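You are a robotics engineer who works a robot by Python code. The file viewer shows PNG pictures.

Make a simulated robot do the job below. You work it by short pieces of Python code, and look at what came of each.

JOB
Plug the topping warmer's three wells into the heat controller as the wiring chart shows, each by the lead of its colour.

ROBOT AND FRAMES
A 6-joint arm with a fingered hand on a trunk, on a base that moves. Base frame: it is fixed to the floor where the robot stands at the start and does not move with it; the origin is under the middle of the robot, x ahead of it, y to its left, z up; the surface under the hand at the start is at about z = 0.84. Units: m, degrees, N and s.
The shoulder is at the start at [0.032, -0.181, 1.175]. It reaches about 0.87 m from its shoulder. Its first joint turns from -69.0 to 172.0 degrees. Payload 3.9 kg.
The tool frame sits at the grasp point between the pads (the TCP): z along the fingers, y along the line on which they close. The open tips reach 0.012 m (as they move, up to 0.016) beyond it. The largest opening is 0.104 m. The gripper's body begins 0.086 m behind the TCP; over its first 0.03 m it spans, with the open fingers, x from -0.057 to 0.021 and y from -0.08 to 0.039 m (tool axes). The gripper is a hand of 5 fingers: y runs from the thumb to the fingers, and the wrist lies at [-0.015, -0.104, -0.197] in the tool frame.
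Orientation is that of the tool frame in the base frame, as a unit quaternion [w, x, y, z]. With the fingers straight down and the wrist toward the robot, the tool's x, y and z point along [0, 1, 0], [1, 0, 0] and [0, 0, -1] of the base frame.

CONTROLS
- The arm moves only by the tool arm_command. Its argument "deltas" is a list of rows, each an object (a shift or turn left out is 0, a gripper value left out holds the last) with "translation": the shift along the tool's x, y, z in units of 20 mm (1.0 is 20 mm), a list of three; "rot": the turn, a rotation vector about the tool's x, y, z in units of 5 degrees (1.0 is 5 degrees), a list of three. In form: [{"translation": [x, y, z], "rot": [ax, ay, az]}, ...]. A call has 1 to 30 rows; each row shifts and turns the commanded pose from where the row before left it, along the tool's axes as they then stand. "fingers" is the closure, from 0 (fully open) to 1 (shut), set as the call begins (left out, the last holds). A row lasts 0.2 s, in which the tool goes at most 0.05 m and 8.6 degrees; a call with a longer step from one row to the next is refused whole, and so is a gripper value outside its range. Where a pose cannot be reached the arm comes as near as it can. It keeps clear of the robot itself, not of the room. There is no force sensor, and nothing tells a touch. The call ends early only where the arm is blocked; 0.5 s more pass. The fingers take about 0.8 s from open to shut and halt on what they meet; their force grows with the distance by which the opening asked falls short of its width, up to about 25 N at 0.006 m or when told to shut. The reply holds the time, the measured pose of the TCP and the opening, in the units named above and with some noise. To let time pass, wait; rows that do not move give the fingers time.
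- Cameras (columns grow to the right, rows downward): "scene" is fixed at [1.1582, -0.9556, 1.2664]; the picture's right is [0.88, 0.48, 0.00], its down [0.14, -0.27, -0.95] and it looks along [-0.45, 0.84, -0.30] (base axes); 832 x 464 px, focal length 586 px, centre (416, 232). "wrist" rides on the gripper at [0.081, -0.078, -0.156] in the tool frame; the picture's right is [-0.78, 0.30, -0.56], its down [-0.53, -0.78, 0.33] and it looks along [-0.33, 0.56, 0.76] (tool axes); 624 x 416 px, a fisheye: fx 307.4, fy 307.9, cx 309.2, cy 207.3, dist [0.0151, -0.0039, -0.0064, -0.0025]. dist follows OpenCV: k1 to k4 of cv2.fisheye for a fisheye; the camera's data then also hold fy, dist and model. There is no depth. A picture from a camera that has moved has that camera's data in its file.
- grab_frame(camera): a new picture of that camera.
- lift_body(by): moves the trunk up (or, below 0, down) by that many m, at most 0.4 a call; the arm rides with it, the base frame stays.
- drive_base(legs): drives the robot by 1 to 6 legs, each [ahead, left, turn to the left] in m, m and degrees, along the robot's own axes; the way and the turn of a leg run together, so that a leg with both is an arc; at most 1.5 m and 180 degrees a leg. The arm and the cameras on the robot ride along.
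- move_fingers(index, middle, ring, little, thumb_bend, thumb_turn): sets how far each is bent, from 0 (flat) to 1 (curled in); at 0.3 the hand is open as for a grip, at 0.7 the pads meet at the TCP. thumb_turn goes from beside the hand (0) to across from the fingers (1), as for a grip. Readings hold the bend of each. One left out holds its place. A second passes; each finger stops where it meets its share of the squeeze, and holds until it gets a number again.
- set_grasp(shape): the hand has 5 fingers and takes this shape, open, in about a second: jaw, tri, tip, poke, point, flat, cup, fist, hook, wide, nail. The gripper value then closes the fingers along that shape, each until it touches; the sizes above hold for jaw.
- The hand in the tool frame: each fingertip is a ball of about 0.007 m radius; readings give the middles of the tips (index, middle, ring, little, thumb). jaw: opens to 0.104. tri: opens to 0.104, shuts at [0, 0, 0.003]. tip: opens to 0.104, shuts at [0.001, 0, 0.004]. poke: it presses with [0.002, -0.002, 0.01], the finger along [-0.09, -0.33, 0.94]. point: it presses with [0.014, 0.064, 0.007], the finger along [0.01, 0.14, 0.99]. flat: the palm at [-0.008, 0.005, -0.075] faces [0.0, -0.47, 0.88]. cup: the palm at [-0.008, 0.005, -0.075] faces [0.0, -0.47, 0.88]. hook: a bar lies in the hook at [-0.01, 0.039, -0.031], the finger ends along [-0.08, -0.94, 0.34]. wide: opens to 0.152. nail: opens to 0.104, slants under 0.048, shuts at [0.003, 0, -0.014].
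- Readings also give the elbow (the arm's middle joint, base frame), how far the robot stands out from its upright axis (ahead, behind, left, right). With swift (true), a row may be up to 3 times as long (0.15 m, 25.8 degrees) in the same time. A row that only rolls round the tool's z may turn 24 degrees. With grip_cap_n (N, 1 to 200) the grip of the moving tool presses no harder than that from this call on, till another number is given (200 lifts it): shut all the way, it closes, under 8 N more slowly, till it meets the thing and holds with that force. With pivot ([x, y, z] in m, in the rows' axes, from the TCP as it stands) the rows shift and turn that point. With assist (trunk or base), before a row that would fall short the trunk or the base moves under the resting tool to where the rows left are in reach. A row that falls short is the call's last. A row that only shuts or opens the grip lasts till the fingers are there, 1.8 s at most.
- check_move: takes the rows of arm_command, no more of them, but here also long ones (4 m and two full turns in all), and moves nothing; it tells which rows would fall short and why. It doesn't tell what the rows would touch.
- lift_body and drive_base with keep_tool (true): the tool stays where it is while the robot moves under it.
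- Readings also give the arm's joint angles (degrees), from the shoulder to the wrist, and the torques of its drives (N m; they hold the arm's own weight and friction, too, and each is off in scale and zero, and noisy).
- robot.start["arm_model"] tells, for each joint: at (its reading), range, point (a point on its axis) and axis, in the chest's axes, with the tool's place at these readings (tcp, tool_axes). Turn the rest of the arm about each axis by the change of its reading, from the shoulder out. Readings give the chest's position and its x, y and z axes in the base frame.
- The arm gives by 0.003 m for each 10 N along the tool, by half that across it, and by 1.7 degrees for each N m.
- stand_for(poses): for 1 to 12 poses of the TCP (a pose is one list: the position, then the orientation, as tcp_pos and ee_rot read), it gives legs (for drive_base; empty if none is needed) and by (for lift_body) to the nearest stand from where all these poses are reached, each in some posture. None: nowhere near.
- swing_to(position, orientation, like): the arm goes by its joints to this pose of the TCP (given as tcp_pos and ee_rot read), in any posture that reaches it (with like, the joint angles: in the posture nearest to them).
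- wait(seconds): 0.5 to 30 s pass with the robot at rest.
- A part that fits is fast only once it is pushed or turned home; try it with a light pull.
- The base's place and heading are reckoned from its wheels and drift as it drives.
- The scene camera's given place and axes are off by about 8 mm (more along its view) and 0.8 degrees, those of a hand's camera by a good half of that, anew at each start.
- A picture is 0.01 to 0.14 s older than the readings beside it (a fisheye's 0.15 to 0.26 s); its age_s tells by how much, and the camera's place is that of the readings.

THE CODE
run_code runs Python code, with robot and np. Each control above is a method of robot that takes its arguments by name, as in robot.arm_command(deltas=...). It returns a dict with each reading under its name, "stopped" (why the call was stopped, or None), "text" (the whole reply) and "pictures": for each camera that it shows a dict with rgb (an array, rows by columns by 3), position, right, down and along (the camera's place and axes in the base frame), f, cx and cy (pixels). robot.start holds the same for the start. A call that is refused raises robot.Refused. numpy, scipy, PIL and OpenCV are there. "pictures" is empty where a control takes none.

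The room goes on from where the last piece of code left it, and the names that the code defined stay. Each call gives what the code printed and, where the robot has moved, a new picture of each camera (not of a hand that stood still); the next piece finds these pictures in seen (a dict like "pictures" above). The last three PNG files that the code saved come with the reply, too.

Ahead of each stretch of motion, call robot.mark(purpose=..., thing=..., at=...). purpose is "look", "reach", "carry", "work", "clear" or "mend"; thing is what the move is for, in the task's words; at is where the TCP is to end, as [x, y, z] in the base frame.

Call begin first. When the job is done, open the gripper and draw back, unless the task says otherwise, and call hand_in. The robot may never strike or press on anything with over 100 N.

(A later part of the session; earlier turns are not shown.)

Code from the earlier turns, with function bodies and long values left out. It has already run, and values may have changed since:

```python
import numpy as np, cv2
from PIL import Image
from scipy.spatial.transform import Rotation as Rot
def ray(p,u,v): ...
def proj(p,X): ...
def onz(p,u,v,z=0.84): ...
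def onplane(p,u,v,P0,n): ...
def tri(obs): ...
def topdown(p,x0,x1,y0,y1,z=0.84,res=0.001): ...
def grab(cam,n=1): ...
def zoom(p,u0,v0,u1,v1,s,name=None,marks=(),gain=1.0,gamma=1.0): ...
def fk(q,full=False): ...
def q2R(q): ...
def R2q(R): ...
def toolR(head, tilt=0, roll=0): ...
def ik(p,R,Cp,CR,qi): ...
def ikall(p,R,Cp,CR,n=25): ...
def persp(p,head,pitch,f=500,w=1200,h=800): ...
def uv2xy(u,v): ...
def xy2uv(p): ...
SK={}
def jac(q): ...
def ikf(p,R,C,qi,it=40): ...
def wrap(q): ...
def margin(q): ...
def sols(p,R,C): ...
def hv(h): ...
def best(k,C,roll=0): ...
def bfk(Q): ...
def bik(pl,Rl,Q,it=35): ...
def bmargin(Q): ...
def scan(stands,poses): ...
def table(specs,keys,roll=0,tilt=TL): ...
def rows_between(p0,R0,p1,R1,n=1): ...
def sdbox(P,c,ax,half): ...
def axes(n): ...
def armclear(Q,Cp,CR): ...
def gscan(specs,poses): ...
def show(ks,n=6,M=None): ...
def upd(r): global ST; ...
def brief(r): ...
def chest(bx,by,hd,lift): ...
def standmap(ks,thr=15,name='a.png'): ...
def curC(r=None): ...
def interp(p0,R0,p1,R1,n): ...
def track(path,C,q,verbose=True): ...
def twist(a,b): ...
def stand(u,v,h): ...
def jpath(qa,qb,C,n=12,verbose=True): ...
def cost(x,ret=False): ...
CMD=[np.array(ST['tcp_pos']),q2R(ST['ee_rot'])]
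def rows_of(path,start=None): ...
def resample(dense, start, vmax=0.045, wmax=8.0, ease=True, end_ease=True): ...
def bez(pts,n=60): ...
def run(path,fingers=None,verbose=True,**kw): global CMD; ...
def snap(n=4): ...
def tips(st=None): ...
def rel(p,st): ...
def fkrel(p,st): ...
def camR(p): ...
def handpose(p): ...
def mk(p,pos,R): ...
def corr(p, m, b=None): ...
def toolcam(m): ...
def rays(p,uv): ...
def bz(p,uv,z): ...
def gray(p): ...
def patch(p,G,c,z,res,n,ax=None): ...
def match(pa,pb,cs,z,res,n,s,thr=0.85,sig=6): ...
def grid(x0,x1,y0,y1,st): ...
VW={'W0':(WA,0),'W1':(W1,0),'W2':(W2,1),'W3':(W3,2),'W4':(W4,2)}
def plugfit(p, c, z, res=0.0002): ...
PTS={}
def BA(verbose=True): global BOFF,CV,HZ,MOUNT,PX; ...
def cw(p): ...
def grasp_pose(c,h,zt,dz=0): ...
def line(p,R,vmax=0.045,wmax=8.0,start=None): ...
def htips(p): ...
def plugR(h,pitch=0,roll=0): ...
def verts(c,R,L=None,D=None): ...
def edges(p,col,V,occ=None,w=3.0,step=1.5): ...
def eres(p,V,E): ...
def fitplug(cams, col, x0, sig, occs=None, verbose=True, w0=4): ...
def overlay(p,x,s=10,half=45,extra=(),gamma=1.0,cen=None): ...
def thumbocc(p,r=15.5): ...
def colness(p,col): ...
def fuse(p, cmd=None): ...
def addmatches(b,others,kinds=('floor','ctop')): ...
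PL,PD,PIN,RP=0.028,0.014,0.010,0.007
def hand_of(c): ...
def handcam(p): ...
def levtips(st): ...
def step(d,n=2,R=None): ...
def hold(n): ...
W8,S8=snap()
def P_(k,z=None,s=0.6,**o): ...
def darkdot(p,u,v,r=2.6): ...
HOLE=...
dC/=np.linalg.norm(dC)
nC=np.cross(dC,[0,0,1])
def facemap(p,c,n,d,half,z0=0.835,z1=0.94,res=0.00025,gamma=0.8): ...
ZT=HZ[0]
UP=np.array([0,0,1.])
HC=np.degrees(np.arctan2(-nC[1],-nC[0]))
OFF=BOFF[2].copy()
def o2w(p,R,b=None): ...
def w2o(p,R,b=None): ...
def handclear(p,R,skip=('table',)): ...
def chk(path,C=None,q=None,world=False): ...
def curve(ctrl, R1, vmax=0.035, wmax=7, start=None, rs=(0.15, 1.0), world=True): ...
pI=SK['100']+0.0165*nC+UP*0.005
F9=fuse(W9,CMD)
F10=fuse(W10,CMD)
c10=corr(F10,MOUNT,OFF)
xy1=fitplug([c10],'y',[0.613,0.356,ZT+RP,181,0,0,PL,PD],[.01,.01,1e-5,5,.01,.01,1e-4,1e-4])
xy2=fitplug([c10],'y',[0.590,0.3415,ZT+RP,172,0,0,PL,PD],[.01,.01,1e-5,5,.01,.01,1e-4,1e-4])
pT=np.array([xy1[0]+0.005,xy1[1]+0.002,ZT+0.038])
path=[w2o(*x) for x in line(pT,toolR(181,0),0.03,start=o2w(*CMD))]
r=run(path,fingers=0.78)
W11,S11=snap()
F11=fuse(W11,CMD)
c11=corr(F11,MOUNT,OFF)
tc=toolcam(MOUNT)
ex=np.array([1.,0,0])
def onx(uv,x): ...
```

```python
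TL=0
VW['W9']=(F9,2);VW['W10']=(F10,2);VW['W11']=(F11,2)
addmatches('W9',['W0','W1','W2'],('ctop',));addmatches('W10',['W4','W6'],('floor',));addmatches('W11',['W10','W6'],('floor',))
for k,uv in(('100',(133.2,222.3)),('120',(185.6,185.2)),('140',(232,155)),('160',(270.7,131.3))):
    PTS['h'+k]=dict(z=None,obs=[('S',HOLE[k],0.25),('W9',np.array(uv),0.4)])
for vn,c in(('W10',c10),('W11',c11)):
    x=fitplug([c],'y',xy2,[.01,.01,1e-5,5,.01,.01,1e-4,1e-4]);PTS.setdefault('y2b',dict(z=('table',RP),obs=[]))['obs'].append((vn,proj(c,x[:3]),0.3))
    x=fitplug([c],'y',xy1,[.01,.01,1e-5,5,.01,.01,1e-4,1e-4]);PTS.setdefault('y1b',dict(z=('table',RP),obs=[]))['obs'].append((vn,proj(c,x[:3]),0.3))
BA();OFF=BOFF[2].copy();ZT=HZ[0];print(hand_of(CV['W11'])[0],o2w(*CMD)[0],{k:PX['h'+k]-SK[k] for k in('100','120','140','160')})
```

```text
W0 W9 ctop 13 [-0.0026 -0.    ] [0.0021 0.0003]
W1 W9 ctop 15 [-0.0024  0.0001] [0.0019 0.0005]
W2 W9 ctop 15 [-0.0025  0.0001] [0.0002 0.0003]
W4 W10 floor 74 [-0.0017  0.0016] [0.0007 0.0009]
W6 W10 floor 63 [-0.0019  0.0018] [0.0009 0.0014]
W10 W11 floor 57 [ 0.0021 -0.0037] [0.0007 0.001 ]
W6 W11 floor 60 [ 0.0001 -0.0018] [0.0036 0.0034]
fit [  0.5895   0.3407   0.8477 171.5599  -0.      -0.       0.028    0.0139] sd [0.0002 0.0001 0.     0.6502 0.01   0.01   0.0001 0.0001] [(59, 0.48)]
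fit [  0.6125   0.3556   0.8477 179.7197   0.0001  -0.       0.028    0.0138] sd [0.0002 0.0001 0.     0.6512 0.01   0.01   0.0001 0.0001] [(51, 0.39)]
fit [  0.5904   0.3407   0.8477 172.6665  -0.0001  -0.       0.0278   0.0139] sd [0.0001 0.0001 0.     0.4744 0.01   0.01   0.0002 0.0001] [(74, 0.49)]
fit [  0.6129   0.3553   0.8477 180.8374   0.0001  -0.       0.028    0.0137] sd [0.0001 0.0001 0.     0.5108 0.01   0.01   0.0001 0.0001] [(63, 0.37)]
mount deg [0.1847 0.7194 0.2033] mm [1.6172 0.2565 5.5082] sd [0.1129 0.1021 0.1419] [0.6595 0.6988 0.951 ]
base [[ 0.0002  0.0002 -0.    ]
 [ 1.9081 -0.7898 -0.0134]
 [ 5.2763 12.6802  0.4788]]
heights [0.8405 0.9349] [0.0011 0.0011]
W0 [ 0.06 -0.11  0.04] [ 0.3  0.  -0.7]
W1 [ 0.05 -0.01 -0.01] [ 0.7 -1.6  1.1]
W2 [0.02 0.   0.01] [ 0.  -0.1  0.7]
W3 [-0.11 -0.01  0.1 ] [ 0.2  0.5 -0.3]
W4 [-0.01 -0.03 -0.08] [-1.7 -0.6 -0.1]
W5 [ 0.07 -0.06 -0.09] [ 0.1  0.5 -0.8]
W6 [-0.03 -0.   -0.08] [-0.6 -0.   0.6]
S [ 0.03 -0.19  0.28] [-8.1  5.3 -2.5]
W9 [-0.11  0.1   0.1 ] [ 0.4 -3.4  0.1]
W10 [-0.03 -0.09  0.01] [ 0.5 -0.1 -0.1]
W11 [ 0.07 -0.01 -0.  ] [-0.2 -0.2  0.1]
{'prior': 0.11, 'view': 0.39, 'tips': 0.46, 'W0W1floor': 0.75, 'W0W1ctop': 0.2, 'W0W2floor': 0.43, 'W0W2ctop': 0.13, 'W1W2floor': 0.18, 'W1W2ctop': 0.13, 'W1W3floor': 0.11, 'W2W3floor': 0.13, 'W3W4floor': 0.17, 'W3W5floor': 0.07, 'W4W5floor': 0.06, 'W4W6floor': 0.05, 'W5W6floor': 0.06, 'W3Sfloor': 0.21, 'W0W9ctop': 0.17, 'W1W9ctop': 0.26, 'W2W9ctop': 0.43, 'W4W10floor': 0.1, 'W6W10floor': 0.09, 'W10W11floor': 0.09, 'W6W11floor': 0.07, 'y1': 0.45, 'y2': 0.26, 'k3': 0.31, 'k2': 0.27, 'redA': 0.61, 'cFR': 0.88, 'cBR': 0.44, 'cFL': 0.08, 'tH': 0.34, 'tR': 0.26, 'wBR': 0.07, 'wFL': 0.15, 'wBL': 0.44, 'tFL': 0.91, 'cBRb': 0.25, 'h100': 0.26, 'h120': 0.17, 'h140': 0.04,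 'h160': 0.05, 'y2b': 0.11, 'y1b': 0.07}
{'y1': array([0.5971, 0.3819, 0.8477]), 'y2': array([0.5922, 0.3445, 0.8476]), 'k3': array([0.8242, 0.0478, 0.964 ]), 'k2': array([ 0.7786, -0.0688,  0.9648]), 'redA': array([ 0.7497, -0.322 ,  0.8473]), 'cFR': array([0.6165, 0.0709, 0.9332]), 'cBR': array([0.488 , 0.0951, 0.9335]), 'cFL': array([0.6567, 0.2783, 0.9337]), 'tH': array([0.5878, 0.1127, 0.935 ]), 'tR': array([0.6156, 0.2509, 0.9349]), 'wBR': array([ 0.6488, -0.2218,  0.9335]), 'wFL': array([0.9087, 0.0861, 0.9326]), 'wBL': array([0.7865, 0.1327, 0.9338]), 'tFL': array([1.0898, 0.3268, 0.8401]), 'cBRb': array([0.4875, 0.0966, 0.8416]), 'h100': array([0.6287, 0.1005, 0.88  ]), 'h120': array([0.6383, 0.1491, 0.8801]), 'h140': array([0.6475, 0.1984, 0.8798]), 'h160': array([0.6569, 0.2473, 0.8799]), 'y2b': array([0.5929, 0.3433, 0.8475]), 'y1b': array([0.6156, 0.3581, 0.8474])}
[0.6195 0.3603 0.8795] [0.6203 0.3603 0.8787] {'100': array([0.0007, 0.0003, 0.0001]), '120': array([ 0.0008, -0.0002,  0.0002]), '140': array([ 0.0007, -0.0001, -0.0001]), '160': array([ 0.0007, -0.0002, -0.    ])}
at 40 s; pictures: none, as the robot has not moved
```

```python
RES=np.zeros(3)
def setres(c):
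    global RES
    RES=hand_of(c)[0]-o2w(*CMD)[0];print('RES',(RES*1000).round(1),'rot',np.degrees(Rot.from_matrix(hand_of(c)[1]@o2w(*CMD)[1].T).as_rotvec()).round(2))
def cur(): 
    p,R=o2w(*CMD);return p+RES,R
def cmdpath(pw): return [w2o(p-RES,R) for p,R in pw]
def wline(p,R,vmax=0.03,wmax=7): return cmdpath(line(p,R,vmax,wmax,start=cur()))
def wcurve(ctrl,R,vmax=0.03,wmax=7,**kw): return cmdpath(curve(ctrl,R,vmax,wmax,start=cur(),**kw))
setres(CV['W11'])
yb=PX['y1b']*[1,1,0];R1=toolR(181,0)
A=yb+[0.007,0.004,ZT+0.010]
r=run(wline(A,R1,0.012)+[]);print(r['fingertips'],r['bend'])
W12,S12=snap(2);F12=fuse(W12,CMD);c12=corr(F12,MOUNT,OFF)
zoom(W12,240,190,390,380,6,'a.png',marks=proj(toolcam(MOUNT),np.array(r['fingertips'])),gamma=0.7)
```

```text
RES [-0.8  0.   0.8] rot [ 0.01 -0.09 -0.17]
t 41.1 stop None tcp [0.6197 0.3496 0.8523] err mm [-1.4 -0.5  2.7] rot err [-0.11 -0.12 -0.06] open 0.0227
   joints [7.8, 22.0, 0.0, 80.9, -124.7, 73.1, 112.4] tq [10.12, 4.63, 0.72, 6.09, 1.41, -0.31, 0.05]
[[0.0018, 0.0188, -0.0133], [-0.009, -0.0034, -0.0463], [-0.0251, -0.007, -0.0544], [-0.0346, -0.0082, -0.062], [0.0021, -0.0201, -0.0153]] [0.71, 0.93, 0.95, 0.96, 0.5, 1.0]
at 41 s; pictures: scene, wrist, a.png
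```

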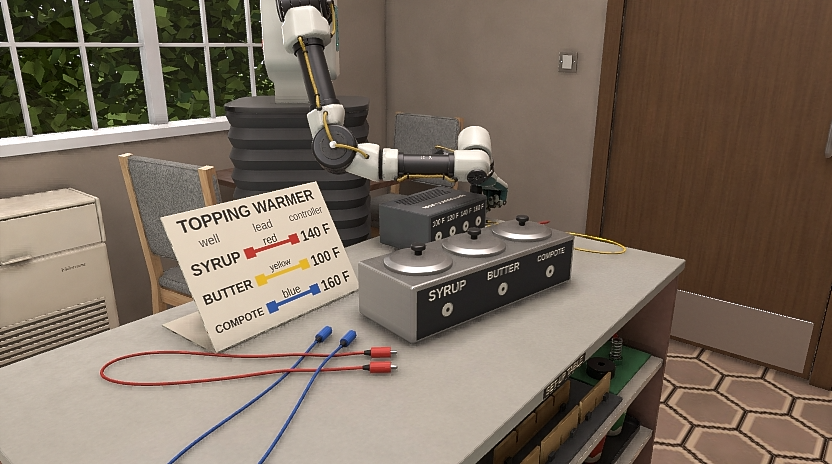

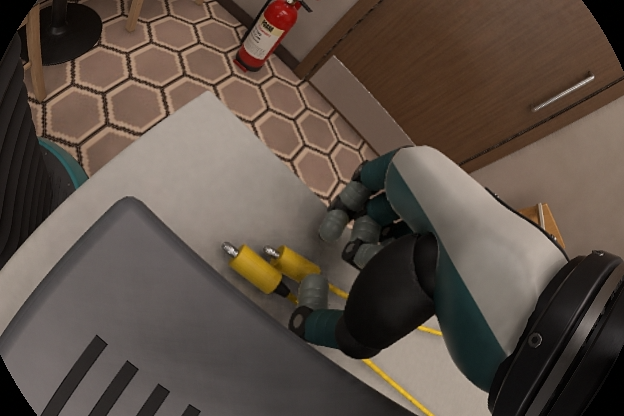

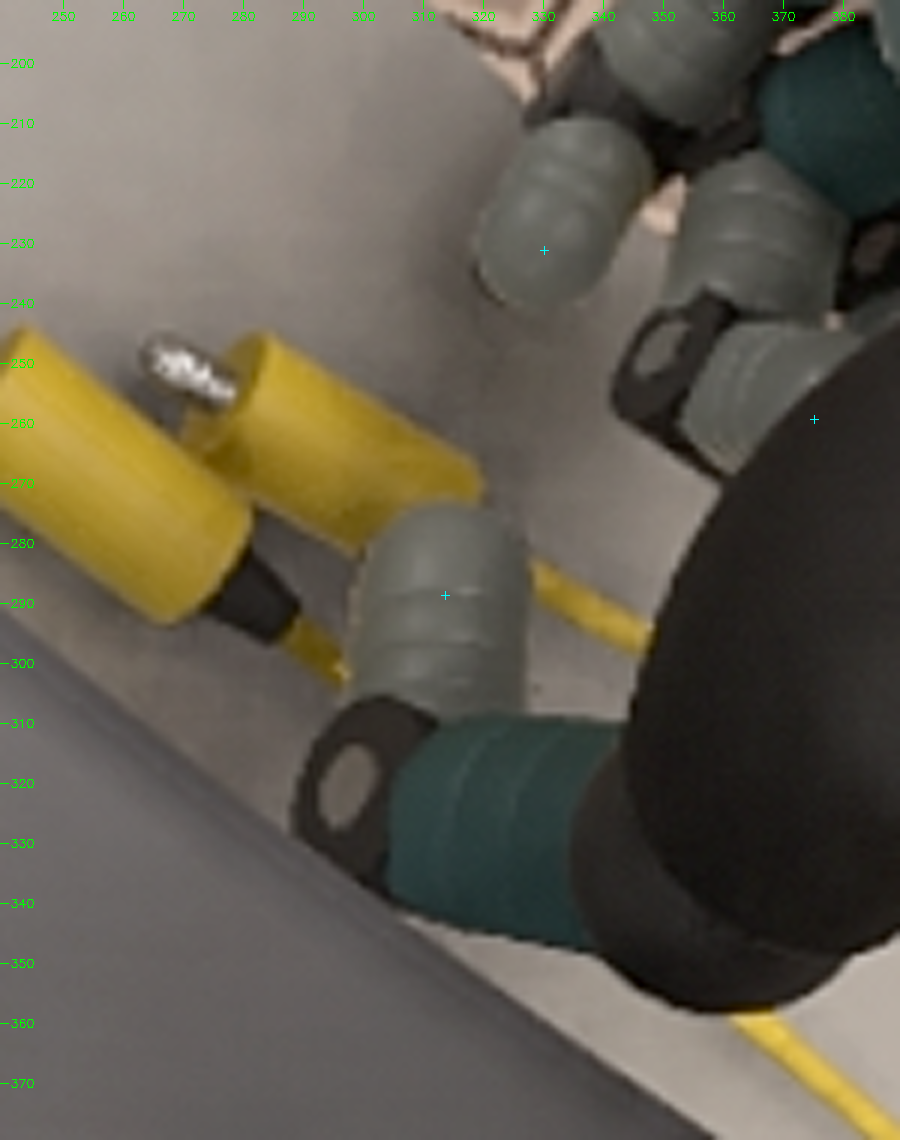

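```python
p0,R0=cur()
pts=[p0+[0,0.001,-0.004],p0+[0,0.003,-0.007],p0+[0,0.008,-0.009],p0+[0,0.015,-0.0105],p0+[0,0.021,-0.012],p0+[0,0.023,-0.013]]
r=run(cmdpath([(p,R0) for p in pts]));print(r['fingertips'],r['bend'])
W13,S13=snap(2);F13=fuse(W13,CMD);c13=corr(F13,MOUNT,OFF);print(hand_of(c13)[0],cur()[0])
x2=fitplug([c13],'y',[*PX['y2b'],172,0,0,PL,PD],[.01,.01,1e-5,5,.01,.01,1e-4,1e-4])
zoom(W13,220,190,390,380,6,'a.png',marks=proj(toolcam(MOUNT),np.array(r['fingertips'])),gamma=0.7)
```

```text
t 42.5 stop None tcp [0.6215 0.3734 0.8386] err mm [0.2 0.3 2. ] rot err [-0.11 -0.12 -0.06] open 0.0227
   joints [10.0, 18.3, 0.0, 77.2, -128.1, 72.1, 111.0] tq [10.68, 4.35, 0.58, 6.78, 1.24, -0.25, 0.02]
[[0.0018, 0.0188, -0.0133], [-0.009, -0.0034, -0.0463], [-0.0251, -0.007, -0.0544], [-0.0346, -0.0082, -0.062], [0.0021, -0.0201, -0.0153]] [0.71, 0.93, 0.95, 0.96, 0.5, 1.0]
[0.6231 0.3858 0.8378] [0.6226 0.3851 0.8375]
fit [  0.5924   0.3442   0.8475 172.2087   0.0001  -0.       0.028    0.0135] sd [0.0001 0.     0.     0.2305 0.01   0.01   0.0001 0.0001] [(103, 0.28)]
at 43 s; pictures: scene, wrist, a.png
```

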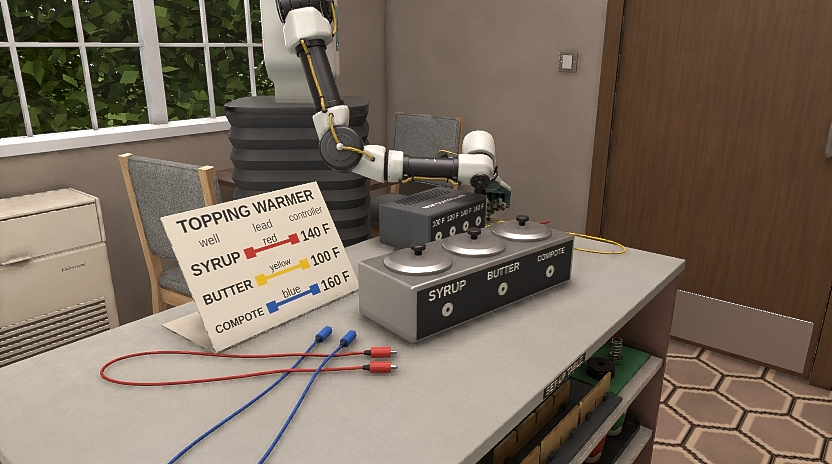

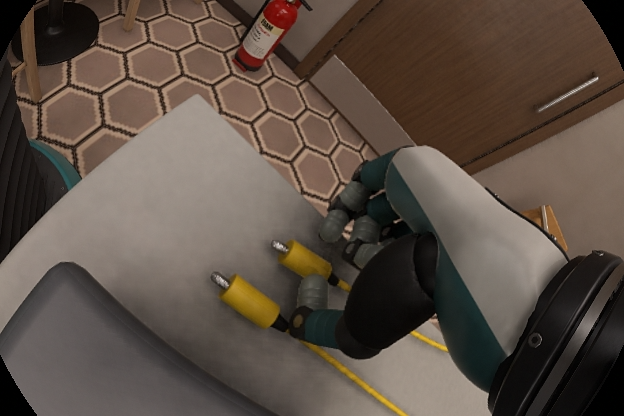

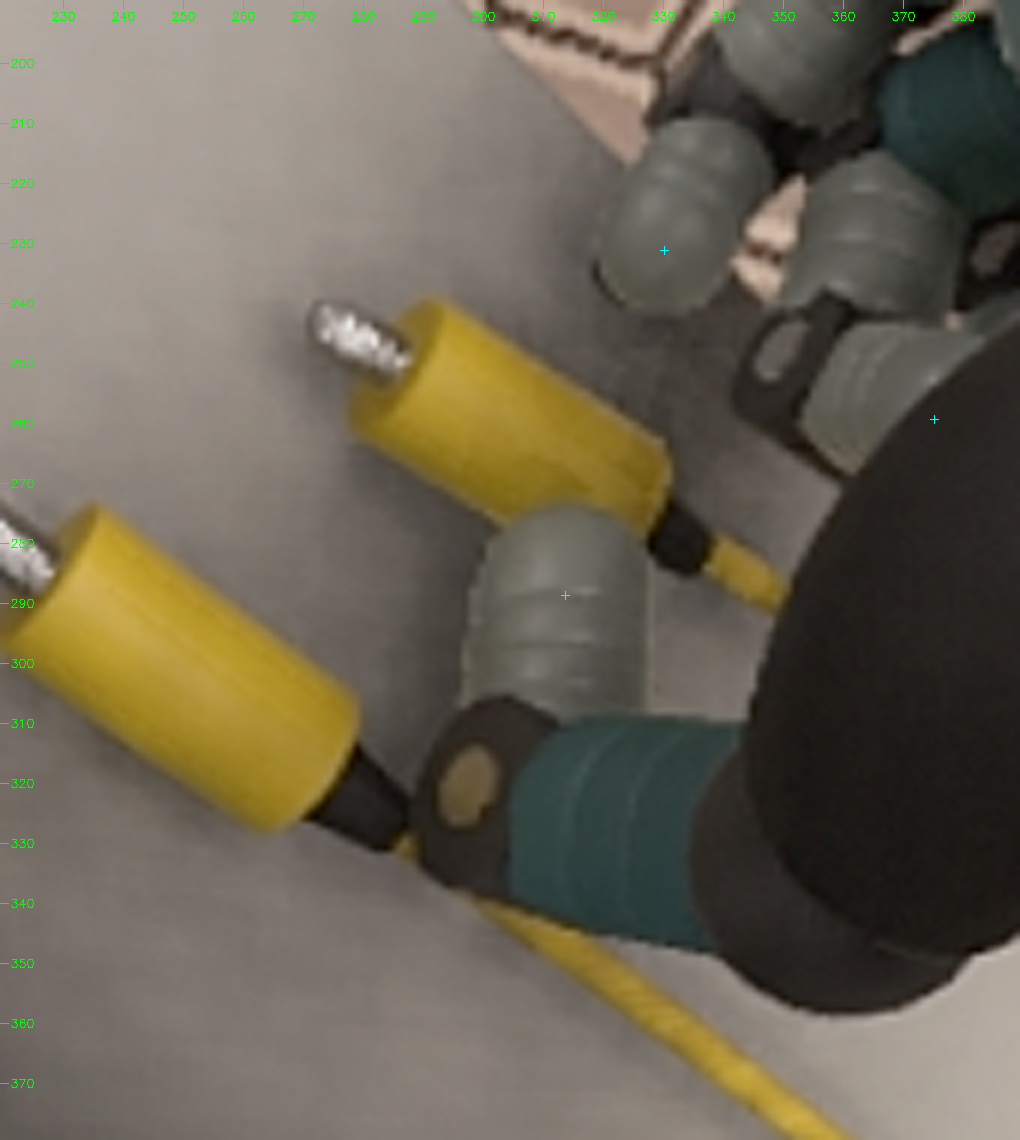

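```python
def nailocc(p,m=2.5):
    tc=toolcam(MOUNT);t=proj(tc,np.array(p['st']['fingertips'][4]));ip=t+[-2,32]
    def f(x):
        d=x-t;e=ip-t;s=np.clip(d@e/(e@e),0,1)
        return np.linalg.norm(d-s*e)<15+m or np.linalg.norm(x-ip)<24 or x[0]>342 and x[1]>235
    return f
hc=handcam(W13)
xa=fitplug([hc],'y',[0.005,0.003,0.0098,0,0,0,PL,PD],[.01,.01,1e-5,5,.01,.01,1e-4,1e-4],[nailocc(W13)])
p0,R0=cur()
d=(xa[0]-0.007)*hv(181)+[0,0,-0.004];print(d)
r=run(cmdpath([(p0+d*0.6,R0),(p0+d,R0)]));print(r['fingertips'],r['bend'])
W14,S14=snap(2);F14=fuse(W14,CMD);c14=corr(F14,MOUNT,OFF);print(hand_of(c14)[0],cur()[0])
for w in(W13,W14):
    hc=handcam(w);c=corr(fuse(w),MOUNT,OFF);hp,hR=hand_of(c);y2l=toolR(0,0)@hR.T@(PX['y2b']-hp)
    fitplug([hc],'y',[*y2l,-9,0,0,PL,PD],[.01,.01,.01,5,.01,.01,1e-5,1e-5])
    xa=fitplug([hc],'y',[0.006,0.003,y2l[2],0,0,0,PL,PD],[.01,.01,1e-5,5,.01,.01,1e-4,1e-4],[nailocc(w)])
Image.fromarray(overlay(hc,xa,10,gamma=0.7)).save('a.png')
```

```text
fit [ 0.0056  0.0066  0.0098 -2.5511 -0.0001  0.      0.028   0.0138] sd [0.0002 0.0001 0.     0.5754 0.01   0.01   0.0001 0.0001] [(45, 0.42)]
[ 0.0014  0.     -0.004 ]
t 43.2 stop None tcp [0.6229 0.3714 0.8357] err mm [ 0.2 -1.7  3.1] rot err [-0.11 -0.12 -0.06] open 0.0227
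   joints [10.1, 18.2, 0.0, 76.3, -128.0, 71.6, 110.4] tq [10.61, 3.7, 0.67, 5.95, 1.27, -0.32, -0.01]
[[0.0018, 0.0188, -0.0133], [-0.009, -0.0034, -0.0463], [-0.0251, -0.007, -0.0544], [-0.0346, -0.0082, -0.062], [0.0021, -0.0201, -0.0153]] [0.71, 0.93, 0.95, 0.96, 0.5, 1.0]
[0.6246 0.385  0.8346] [0.6241 0.3851 0.8335]
fit [ 0.0302  0.0403  0.0065 -8.7187  0.0002 -0.0001  0.028   0.014 ] sd [0.0002 0.0001 0.0005 0.261  0.01   0.01   0.     0.    ] [(101, 0.43)]
fit [ 0.0047  0.0029  0.0091 14.839   0.      0.      0.028   0.014 ] sd [0.0002 0.0002 0.     1.064  0.01   0.01   0.0001 0.0001] [(23, 0.89)]
fit [ 0.0309  0.0419  0.0102 -8.8988  0.0002 -0.0001  0.028   0.014 ] sd [0.0002 0.0001 0.0005 0.2527 0.01   0.01   0.     0.    ] [(104, 0.36)]
fit [ 0.0094  0.0047  0.012  -2.3729 -0.      0.      0.0281  0.0139] sd [0.0001 0.0001 0.     0.4261 0.01   0.01   0.0001 0.0001] [(74, 0.34)]
at 43 s; pictures: scene, wrist, a.png
```

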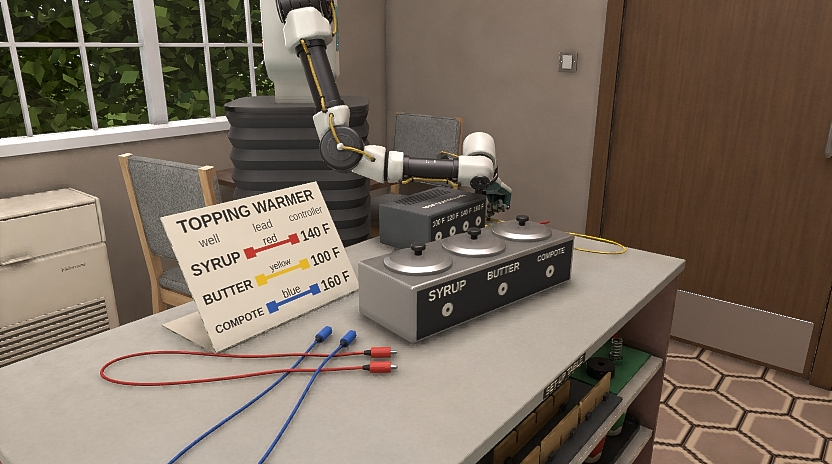

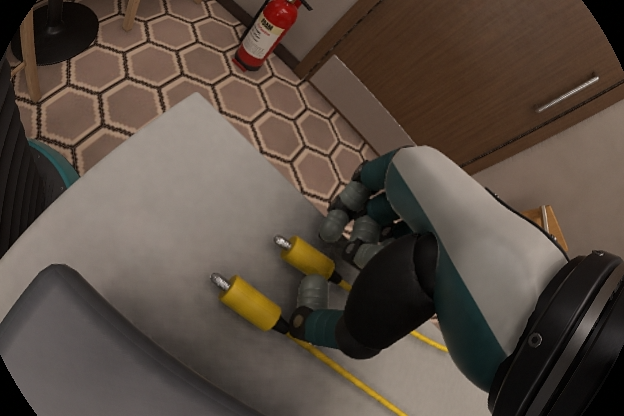

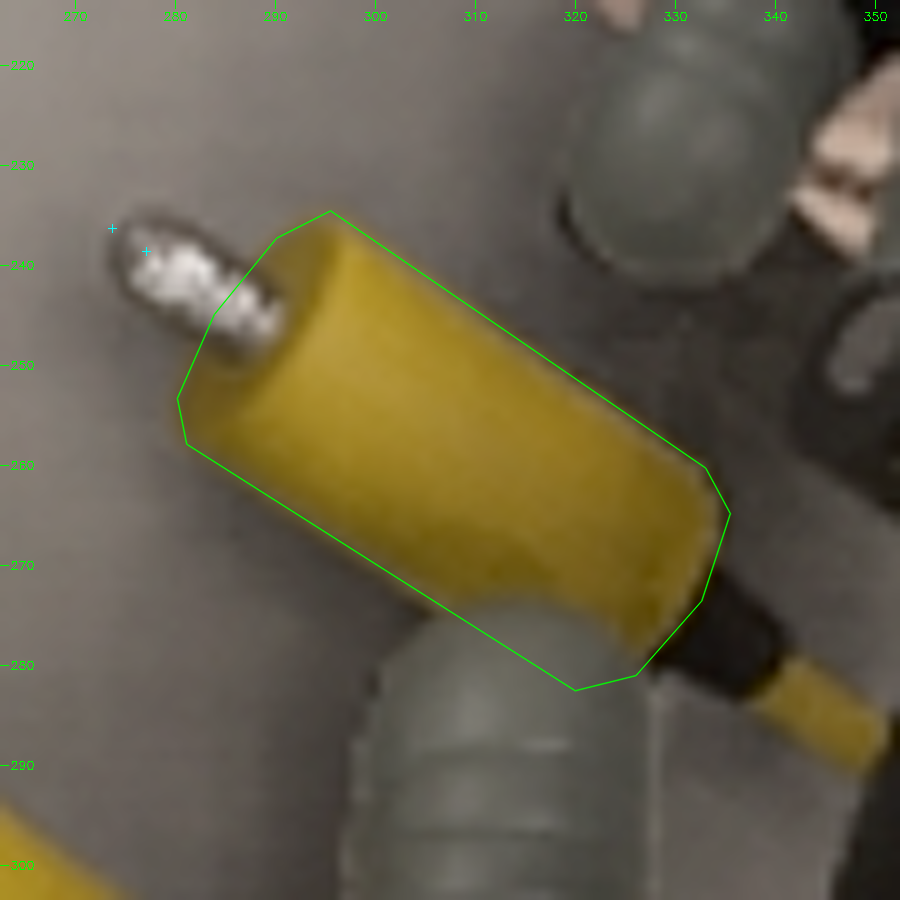

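```python
PL,PD=0.0277,0.0138
def inhand(w,col,x0,zsig=0.005,verbose=True,occ=None):
    return fitplug([handcam(w)],col,[*x0[:6],PL,PD],[.01,.01,zsig,5,.01,.01,1e-5,1e-5],[occ or nailocc(w)],verbose)
robot.mark(purpose='mend',thing='yellow lead, first plug (slipped)',at=CMD[0].tolist())
r=run(hold(1),fingers=1.0,grip_cap_n=5);print(r['fingertips'],r['bend'])
W15=grab('wrist',2);W15['st']=ST
robot.mark(purpose='carry',thing='yellow lead to the 100 F socket',at=w2o(pI,np.eye(3))[0].tolist())
r=run(step([0,0,0.02],3));print(r['fingertips'],r['bend'])
W16,S16=snap(2)
xb=inhand(W15,'y',[0.009,0.001,0.0125,-2,0,0]);xc=inhand(W16,'y',xb)
Image.fromarray(np.hstack([overlay(handcam(W15),xb,9,gamma=0.7,cen=(310,255)),overlay(handcam(W16),xb,9,gamma=0.7,cen=(310,255))])).save('a.png')
```

```text
t 44.5 stop None tcp [0.6228 0.3715 0.8358] err mm [ 0.1 -1.6  3.2] rot err [-0.11 -0.12 -0.06] open 0.0097
   joints [10.1, 18.2, 0.0, 76.3, -128.0, 71.6, 110.4] tq [10.86, 4.38, 0.9, 6.69, 1.28, -0.25, 0.11]
[[0.0039, 0.0114, -0.0132], [-0.0091, -0.0031, -0.0516], [-0.0253, -0.0069, -0.0593], [-0.0361, -0.0067, -0.0667], [0.0029, -0.0142, -0.0145]] [0.74, 0.96, 0.98, 0.99, 0.5, 1.0]
t 45.6 stop None tcp [0.6222 0.3723 0.8537] err mm [-0.5 -0.8  1.1] rot err [-0.11 -0.12 -0.06] open 0.0085
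   joints [10.2, 19.1, 0.0, 79.7, -127.9, 73.9, 113.1] tq [11.27, 4.2, 0.93, 6.64, 1.39, -0.26, 0.0]
[[0.0039, 0.0114, -0.0132], [-0.0095, -0.0033, -0.056], [-0.0246, -0.006, -0.0635], [-0.0371, -0.0057, -0.0696], [0.0029, -0.0142, -0.0145]] [0.74, 1.0, 1.0, 1.0, 0.5, 1.0]
fit [ 0.0114  0.002   0.0146 -2.1994 -0.      0.      0.0277  0.0138] sd [0.0003 0.0003 0.0006 0.4588 0.01   0.01   0.     0.    ] [(71, 0.37)]
fit [ 0.0112  0.0015  0.0128 -1.4639  0.      0.      0.0277  0.0138] sd [0.0003 0.0003 0.0006 0.4294 0.01   0.01   0.     0.    ] [(70, 0.35)]
at 46 s; pictures: scene, wrist, a.png
```

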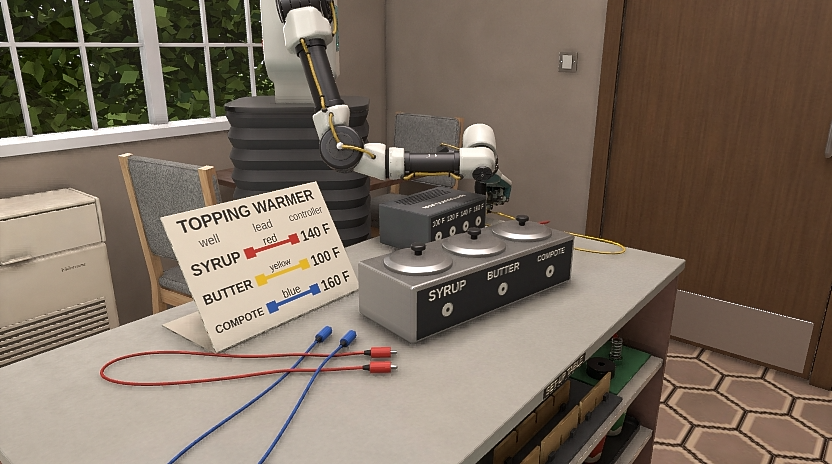

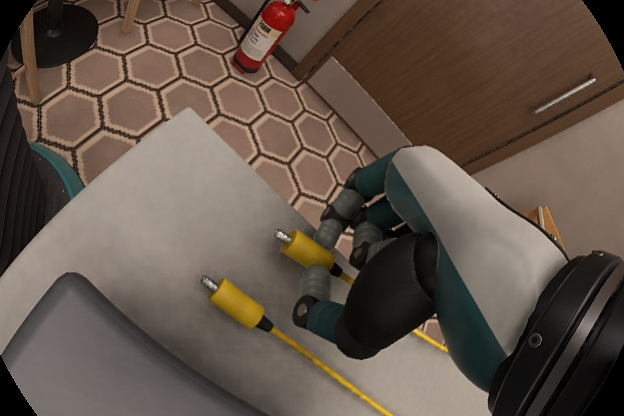

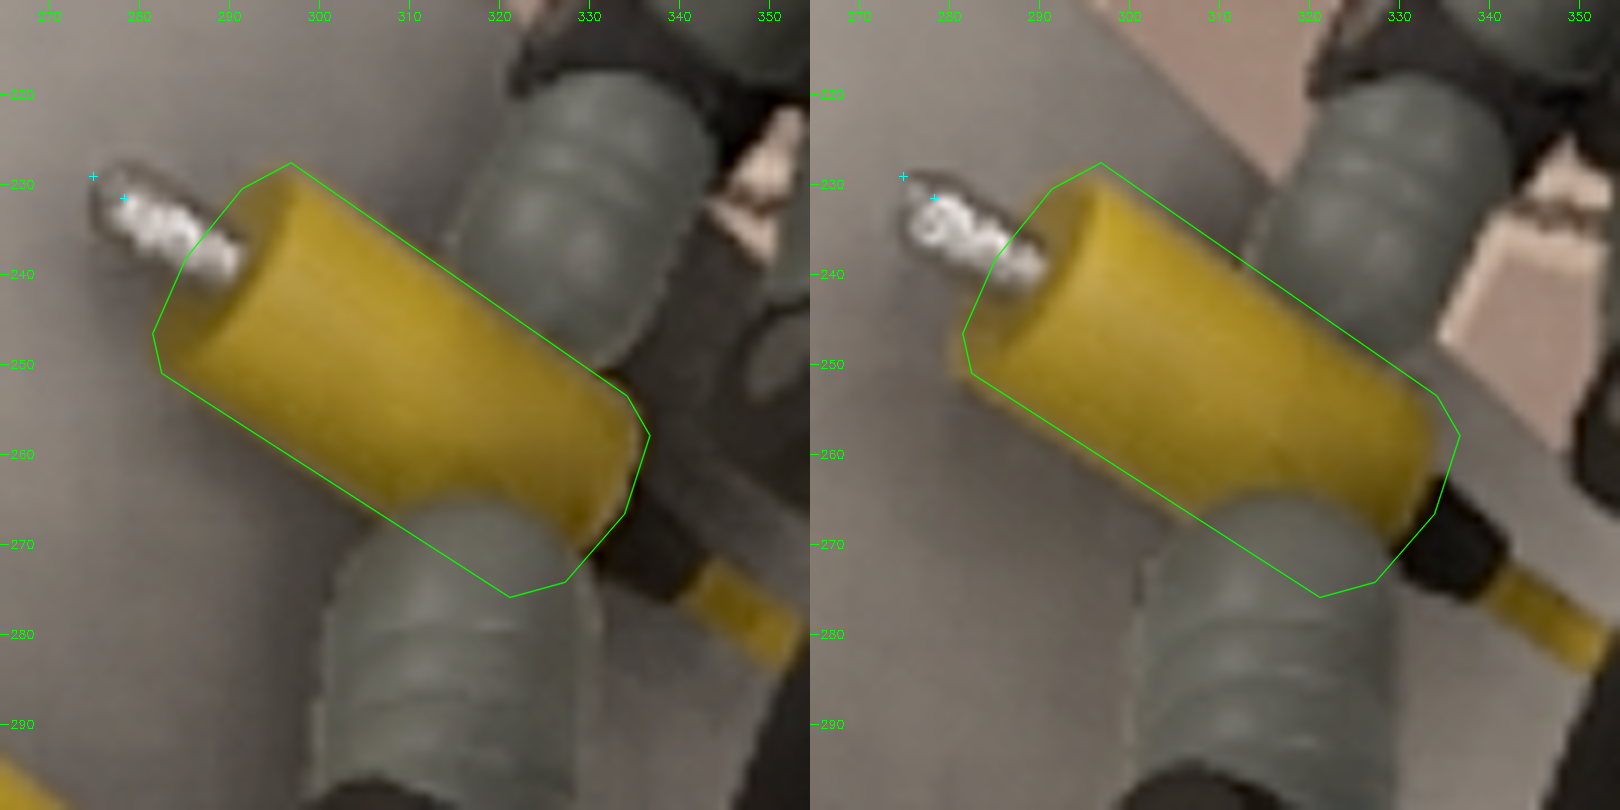

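```python
r=upd(robot.wait(seconds=2));print(r['opening'],r['fingertips'])
W17,S17=snap(2);xd=inhand(W17,'y',xc)
for w in(W15,W16,W17): inhand(w,'y',[*xc[:2],0.013,*xc[3:]],1e-5)
Image.fromarray(np.hstack([overlay(handcam(W16),xc,9,gamma=0.7,cen=(310,255)),overlay(handcam(W17),xc,9,gamma=0.7,cen=(310,255))])).save('a.png')
```

```text
0.0085 [[0.0039, 0.0114, -0.0132], [-0.0095, -0.0033, -0.056], [-0.0246, -0.006, -0.0635], [-0.0371, -0.0057, -0.0696], [0.0029, -0.0142, -0.0145]]
fit [ 0.0112  0.0016  0.0128 -1.5669  0.0001  0.      0.0277  0.0138] sd [0.0003 0.0003 0.0006 0.4052 0.01   0.01   0.     0.    ] [(71, 0.32)]
fit [ 0.0107  0.0011  0.013  -1.9294  0.      0.      0.0277  0.0138] sd [0.0001 0.0001 0.     0.4261 0.01   0.01   0.     0.    ] [(70, 0.42)]
fit [ 0.0113  0.0017  0.013  -1.5385  0.0001  0.      0.0277  0.0138] sd [0.0001 0.0001 0.     0.4061 0.01   0.01   0.     0.    ] [(71, 0.35)]
fit [ 0.0113  0.0017  0.013  -1.602   0.0001  0.      0.0277  0.0138] sd [0.0001 0.0001 0.     0.3916 0.01   0.01   0.     0.    ] [(70, 0.33)]
at 48 s; pictures: scene, wrist, a.png
```

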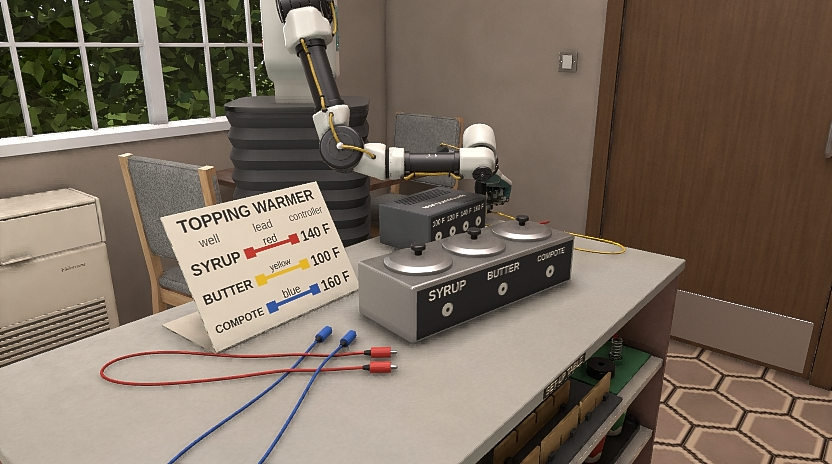

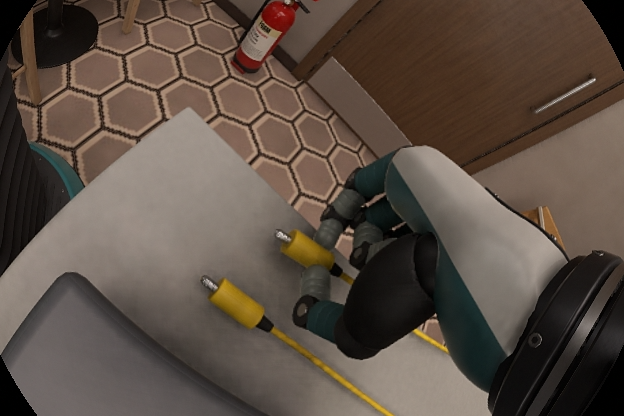

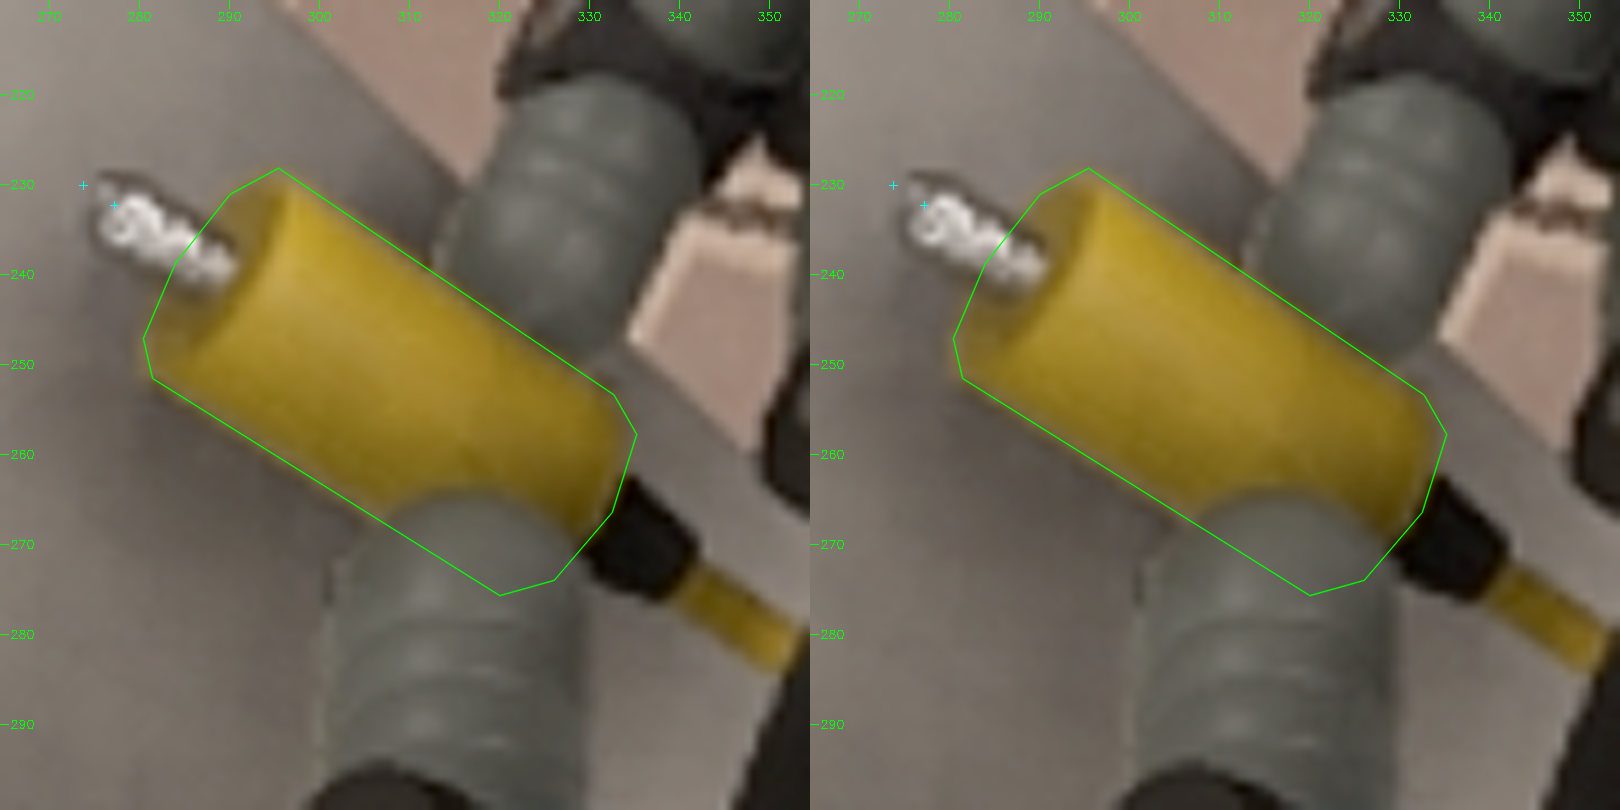

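```python
def verts(c,R,L=None,D=None):
    L=L or PL;D=D or PD;a=np.radians(15*np.arange(24));r=D/2
    V=np.array([[x,r*np.cos(t),r*np.sin(t)] for x in(-L/2,L/2) for t in a]);return V@R.T+c
for c in(c13,c14,CV['W6'],CV['W5'],CV['W11']):
    fitplug([c],'y',[*PX['y2b'],172,0,0,0.0277,0.0143],[.01,.01,1e-5,5,.01,.01,1e-3,1e-3],[thumbocc(c,14) if c['st']['shape']=='tri' else nailocc(c)])
HS=np.array([[0.003,-0.014,-0.0145,.008],[0.003,-0.028,-0.021,.009],[0.002,-0.040,-0.028,.011],[0,-0.040,-0.045,.010],[0,-0.038,-0.06,.014],[0,-0.034,-0.078,.017],[0,-0.03,-0.10,.02],
[0.004,0.011,-0.013,.007],[0.005,0.022,-0.024,.009],[0.008,0.036,-0.042,.009],[0.013,0.03,-0.075,.01],[-0.009,0.008,-0.04,.010],[-0.009,0.026,-0.04,.010],
[-0.027,0.015,-0.042,.012],[-0.045,0.015,-0.046,.012],[-0.046,0.025,-0.075,.012],[-0.018,0,-0.10,.036],[-0.015,-0.05,-0.14,.038],[-0.015,-0.104,-0.197,.05],[0.085,-0.085,-0.165,.024]])
for k in('100','120','140','160'): SK[k]=PX['h'+k].copy();SK[k][2]=0.880
def tcp_for(sock,h,xin,gap,dz=0,pitchfix=True):
    # hand pose that puts the pin's tip gap before the socket, the plug along heading h; xin: plug in the level hand frame
    Rp=plugR(xin[3],xin[4] if pitchfix else 0);tipL=xin[:3]+plugR(xin[3],xin[4])[:,0]*(PL/2+PIN)
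    RL=plugR(h)@Rp.T
    return sock-gap*hv(h)+dz*UP-RL@tipL,RL@toolR(0,0)
XH=xd.copy();setres(corr(fuse(W17,CMD),MOUNT,OFF))
pW,RW=tcp_for(SK['100'],HC,XH,0.022,0.022);pw,Rw=cur()
path=wcurve([pw+[0,0,0.08],pw+0.17*nC+[0,0,0.08]-0.02*dC,pW+0.05*nC+0.05*dC+[0,0,0.02],pW],RW,0.025);chk(path)
print(np.array([np.r_[xy2uv(o2w(*x)[0]),x[0][2]] for x in path]).round(3))
print(handclear(*tcp_for(SK['100'],HC,XH,-PIN)))
```

```text
fit [  0.5924   0.3443   0.8475 172.2379   0.0002  -0.       0.0278   0.0145] sd [0.0001 0.     0.     0.2314 0.01   0.01   0.0001 0.0001] [(100, 0.33)]
fit [  0.5933   0.342    0.8475 171.9563   0.0001  -0.       0.0278   0.0146] sd [0.0001 0.     0.     0.2219 0.01   0.01   0.0001 0.0001] [(101, 0.27)]
fit [  0.5932   0.3444   0.8475 172.4451   0.       0.       0.0255   0.0148] sd [0.0001 0.0001 0.     0.4042 0.01   0.01   0.0002 0.0001] [(72, 0.37)]
fit [  0.5921   0.3446   0.8475 172.3743   0.       0.       0.0274   0.0147] sd [0.0001 0.0001 0.     0.355  0.01   0.01   0.0002 0.0001] [(74, 0.39)]
fit [  0.5929   0.3434   0.8475 172.3457   0.      -0.       0.0274   0.015 ] sd [0.0001 0.0001 0.     0.4944 0.01   0.01   0.0002 0.0001] [(70, 0.45)]
RES [-0.2  0.4  0.7] rot [-0.07 -0.1  -0.08]
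n 18 margin 36 arm 0.058 ik 0.0001 hand 0.010 warmer #14 at row 14 end [-14.  59.  70. -74.  58.  94.]
[[0.121 0.502 0.862]
 [0.128 0.5   0.88 ]
 [0.145 0.495 0.896]
 [0.164 0.486 0.906]
 [0.184 0.474 0.913]
 [0.202 0.459 0.917]
 [0.218 0.442 0.919]
 [0.232 0.422 0.919]
 [0.244 0.401 0.918]
 [0.252 0.379 0.916]
 [0.259 0.356 0.914]
 [0.262 0.333 0.911]
 [0.263 0.309 0.907]
 [0.261 0.286 0.903]
 [0.257 0.263 0.898]
 [0.249 0.243 0.894]
 [0.242 0.231 0.89 ]
 [0.237 0.226 0.888]]
(np.float64(0.005330826115743226), 'ctrl', 10)
at 48 s; pictures: none, as the robot has not moved
```

```python
PL,PD,RP=0.0277,0.0146,0.0073
XH=inhand(W17,'y',[*xd[:2],0.013,*xd[3:]],1e-5)
robot.mark(purpose='carry',thing='yellow lead to the 100 F socket',at=w2o(*tcp_for(SK['100'],HC,XH,-PIN))[0].tolist())
r=run(path);print(r['fingertips'])
W18,S18=snap();F18=fuse(W18,CMD);c18=corr(F18,MOUNT,OFF)
xe=inhand(W18,'y',XH,1e-5)
Image.fromarray(np.hstack([overlay(handcam(W17),XH,9,gamma=0.7,cen=(310,255)),overlay(handcam(W18),XH,9,gamma=0.7,cen=(310,255))])).save('a.png')
zoom(S18,415,170,515,255,12,'b.png',gamma=0.8)
```

```text
fit [ 0.0113  0.0017  0.013  -1.2975  0.0002  0.      0.0277  0.0146] sd [0.0001 0.0001 0.     0.418  0.01   0.01   0.     0.    ] [(67, 0.36)]
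t 52.2 stop None tcp [0.6824 0.0787 0.8909] err mm [ 1.8 -0.   2.5] rot err [ 0.09 -0.24 -0.04] open 0.0085
   joints [-14.6, 60.4, 0.0, 71.6, -73.3, 57.3, 94.1] tq [5.87, 14.23, 0.65, 2.46, 1.09, 0.04, -0.06]
[[0.0039, 0.0114, -0.0132], [-0.0095, -0.0033, -0.056], [-0.0246, -0.006, -0.0635], [-0.0371, -0.0057, -0.0696], [0.0029, -0.0142, -0.0145]]
fit [ 0.0113  0.0021  0.013  -0.8132  0.0003  0.      0.0277  0.0146] sd [0.0001 0.0001 0.     0.4225 0.01   0.01   0.     0.    ] [(66, 0.48)]
at 52 s; pictures: scene, wrist, a.png, b.png
```

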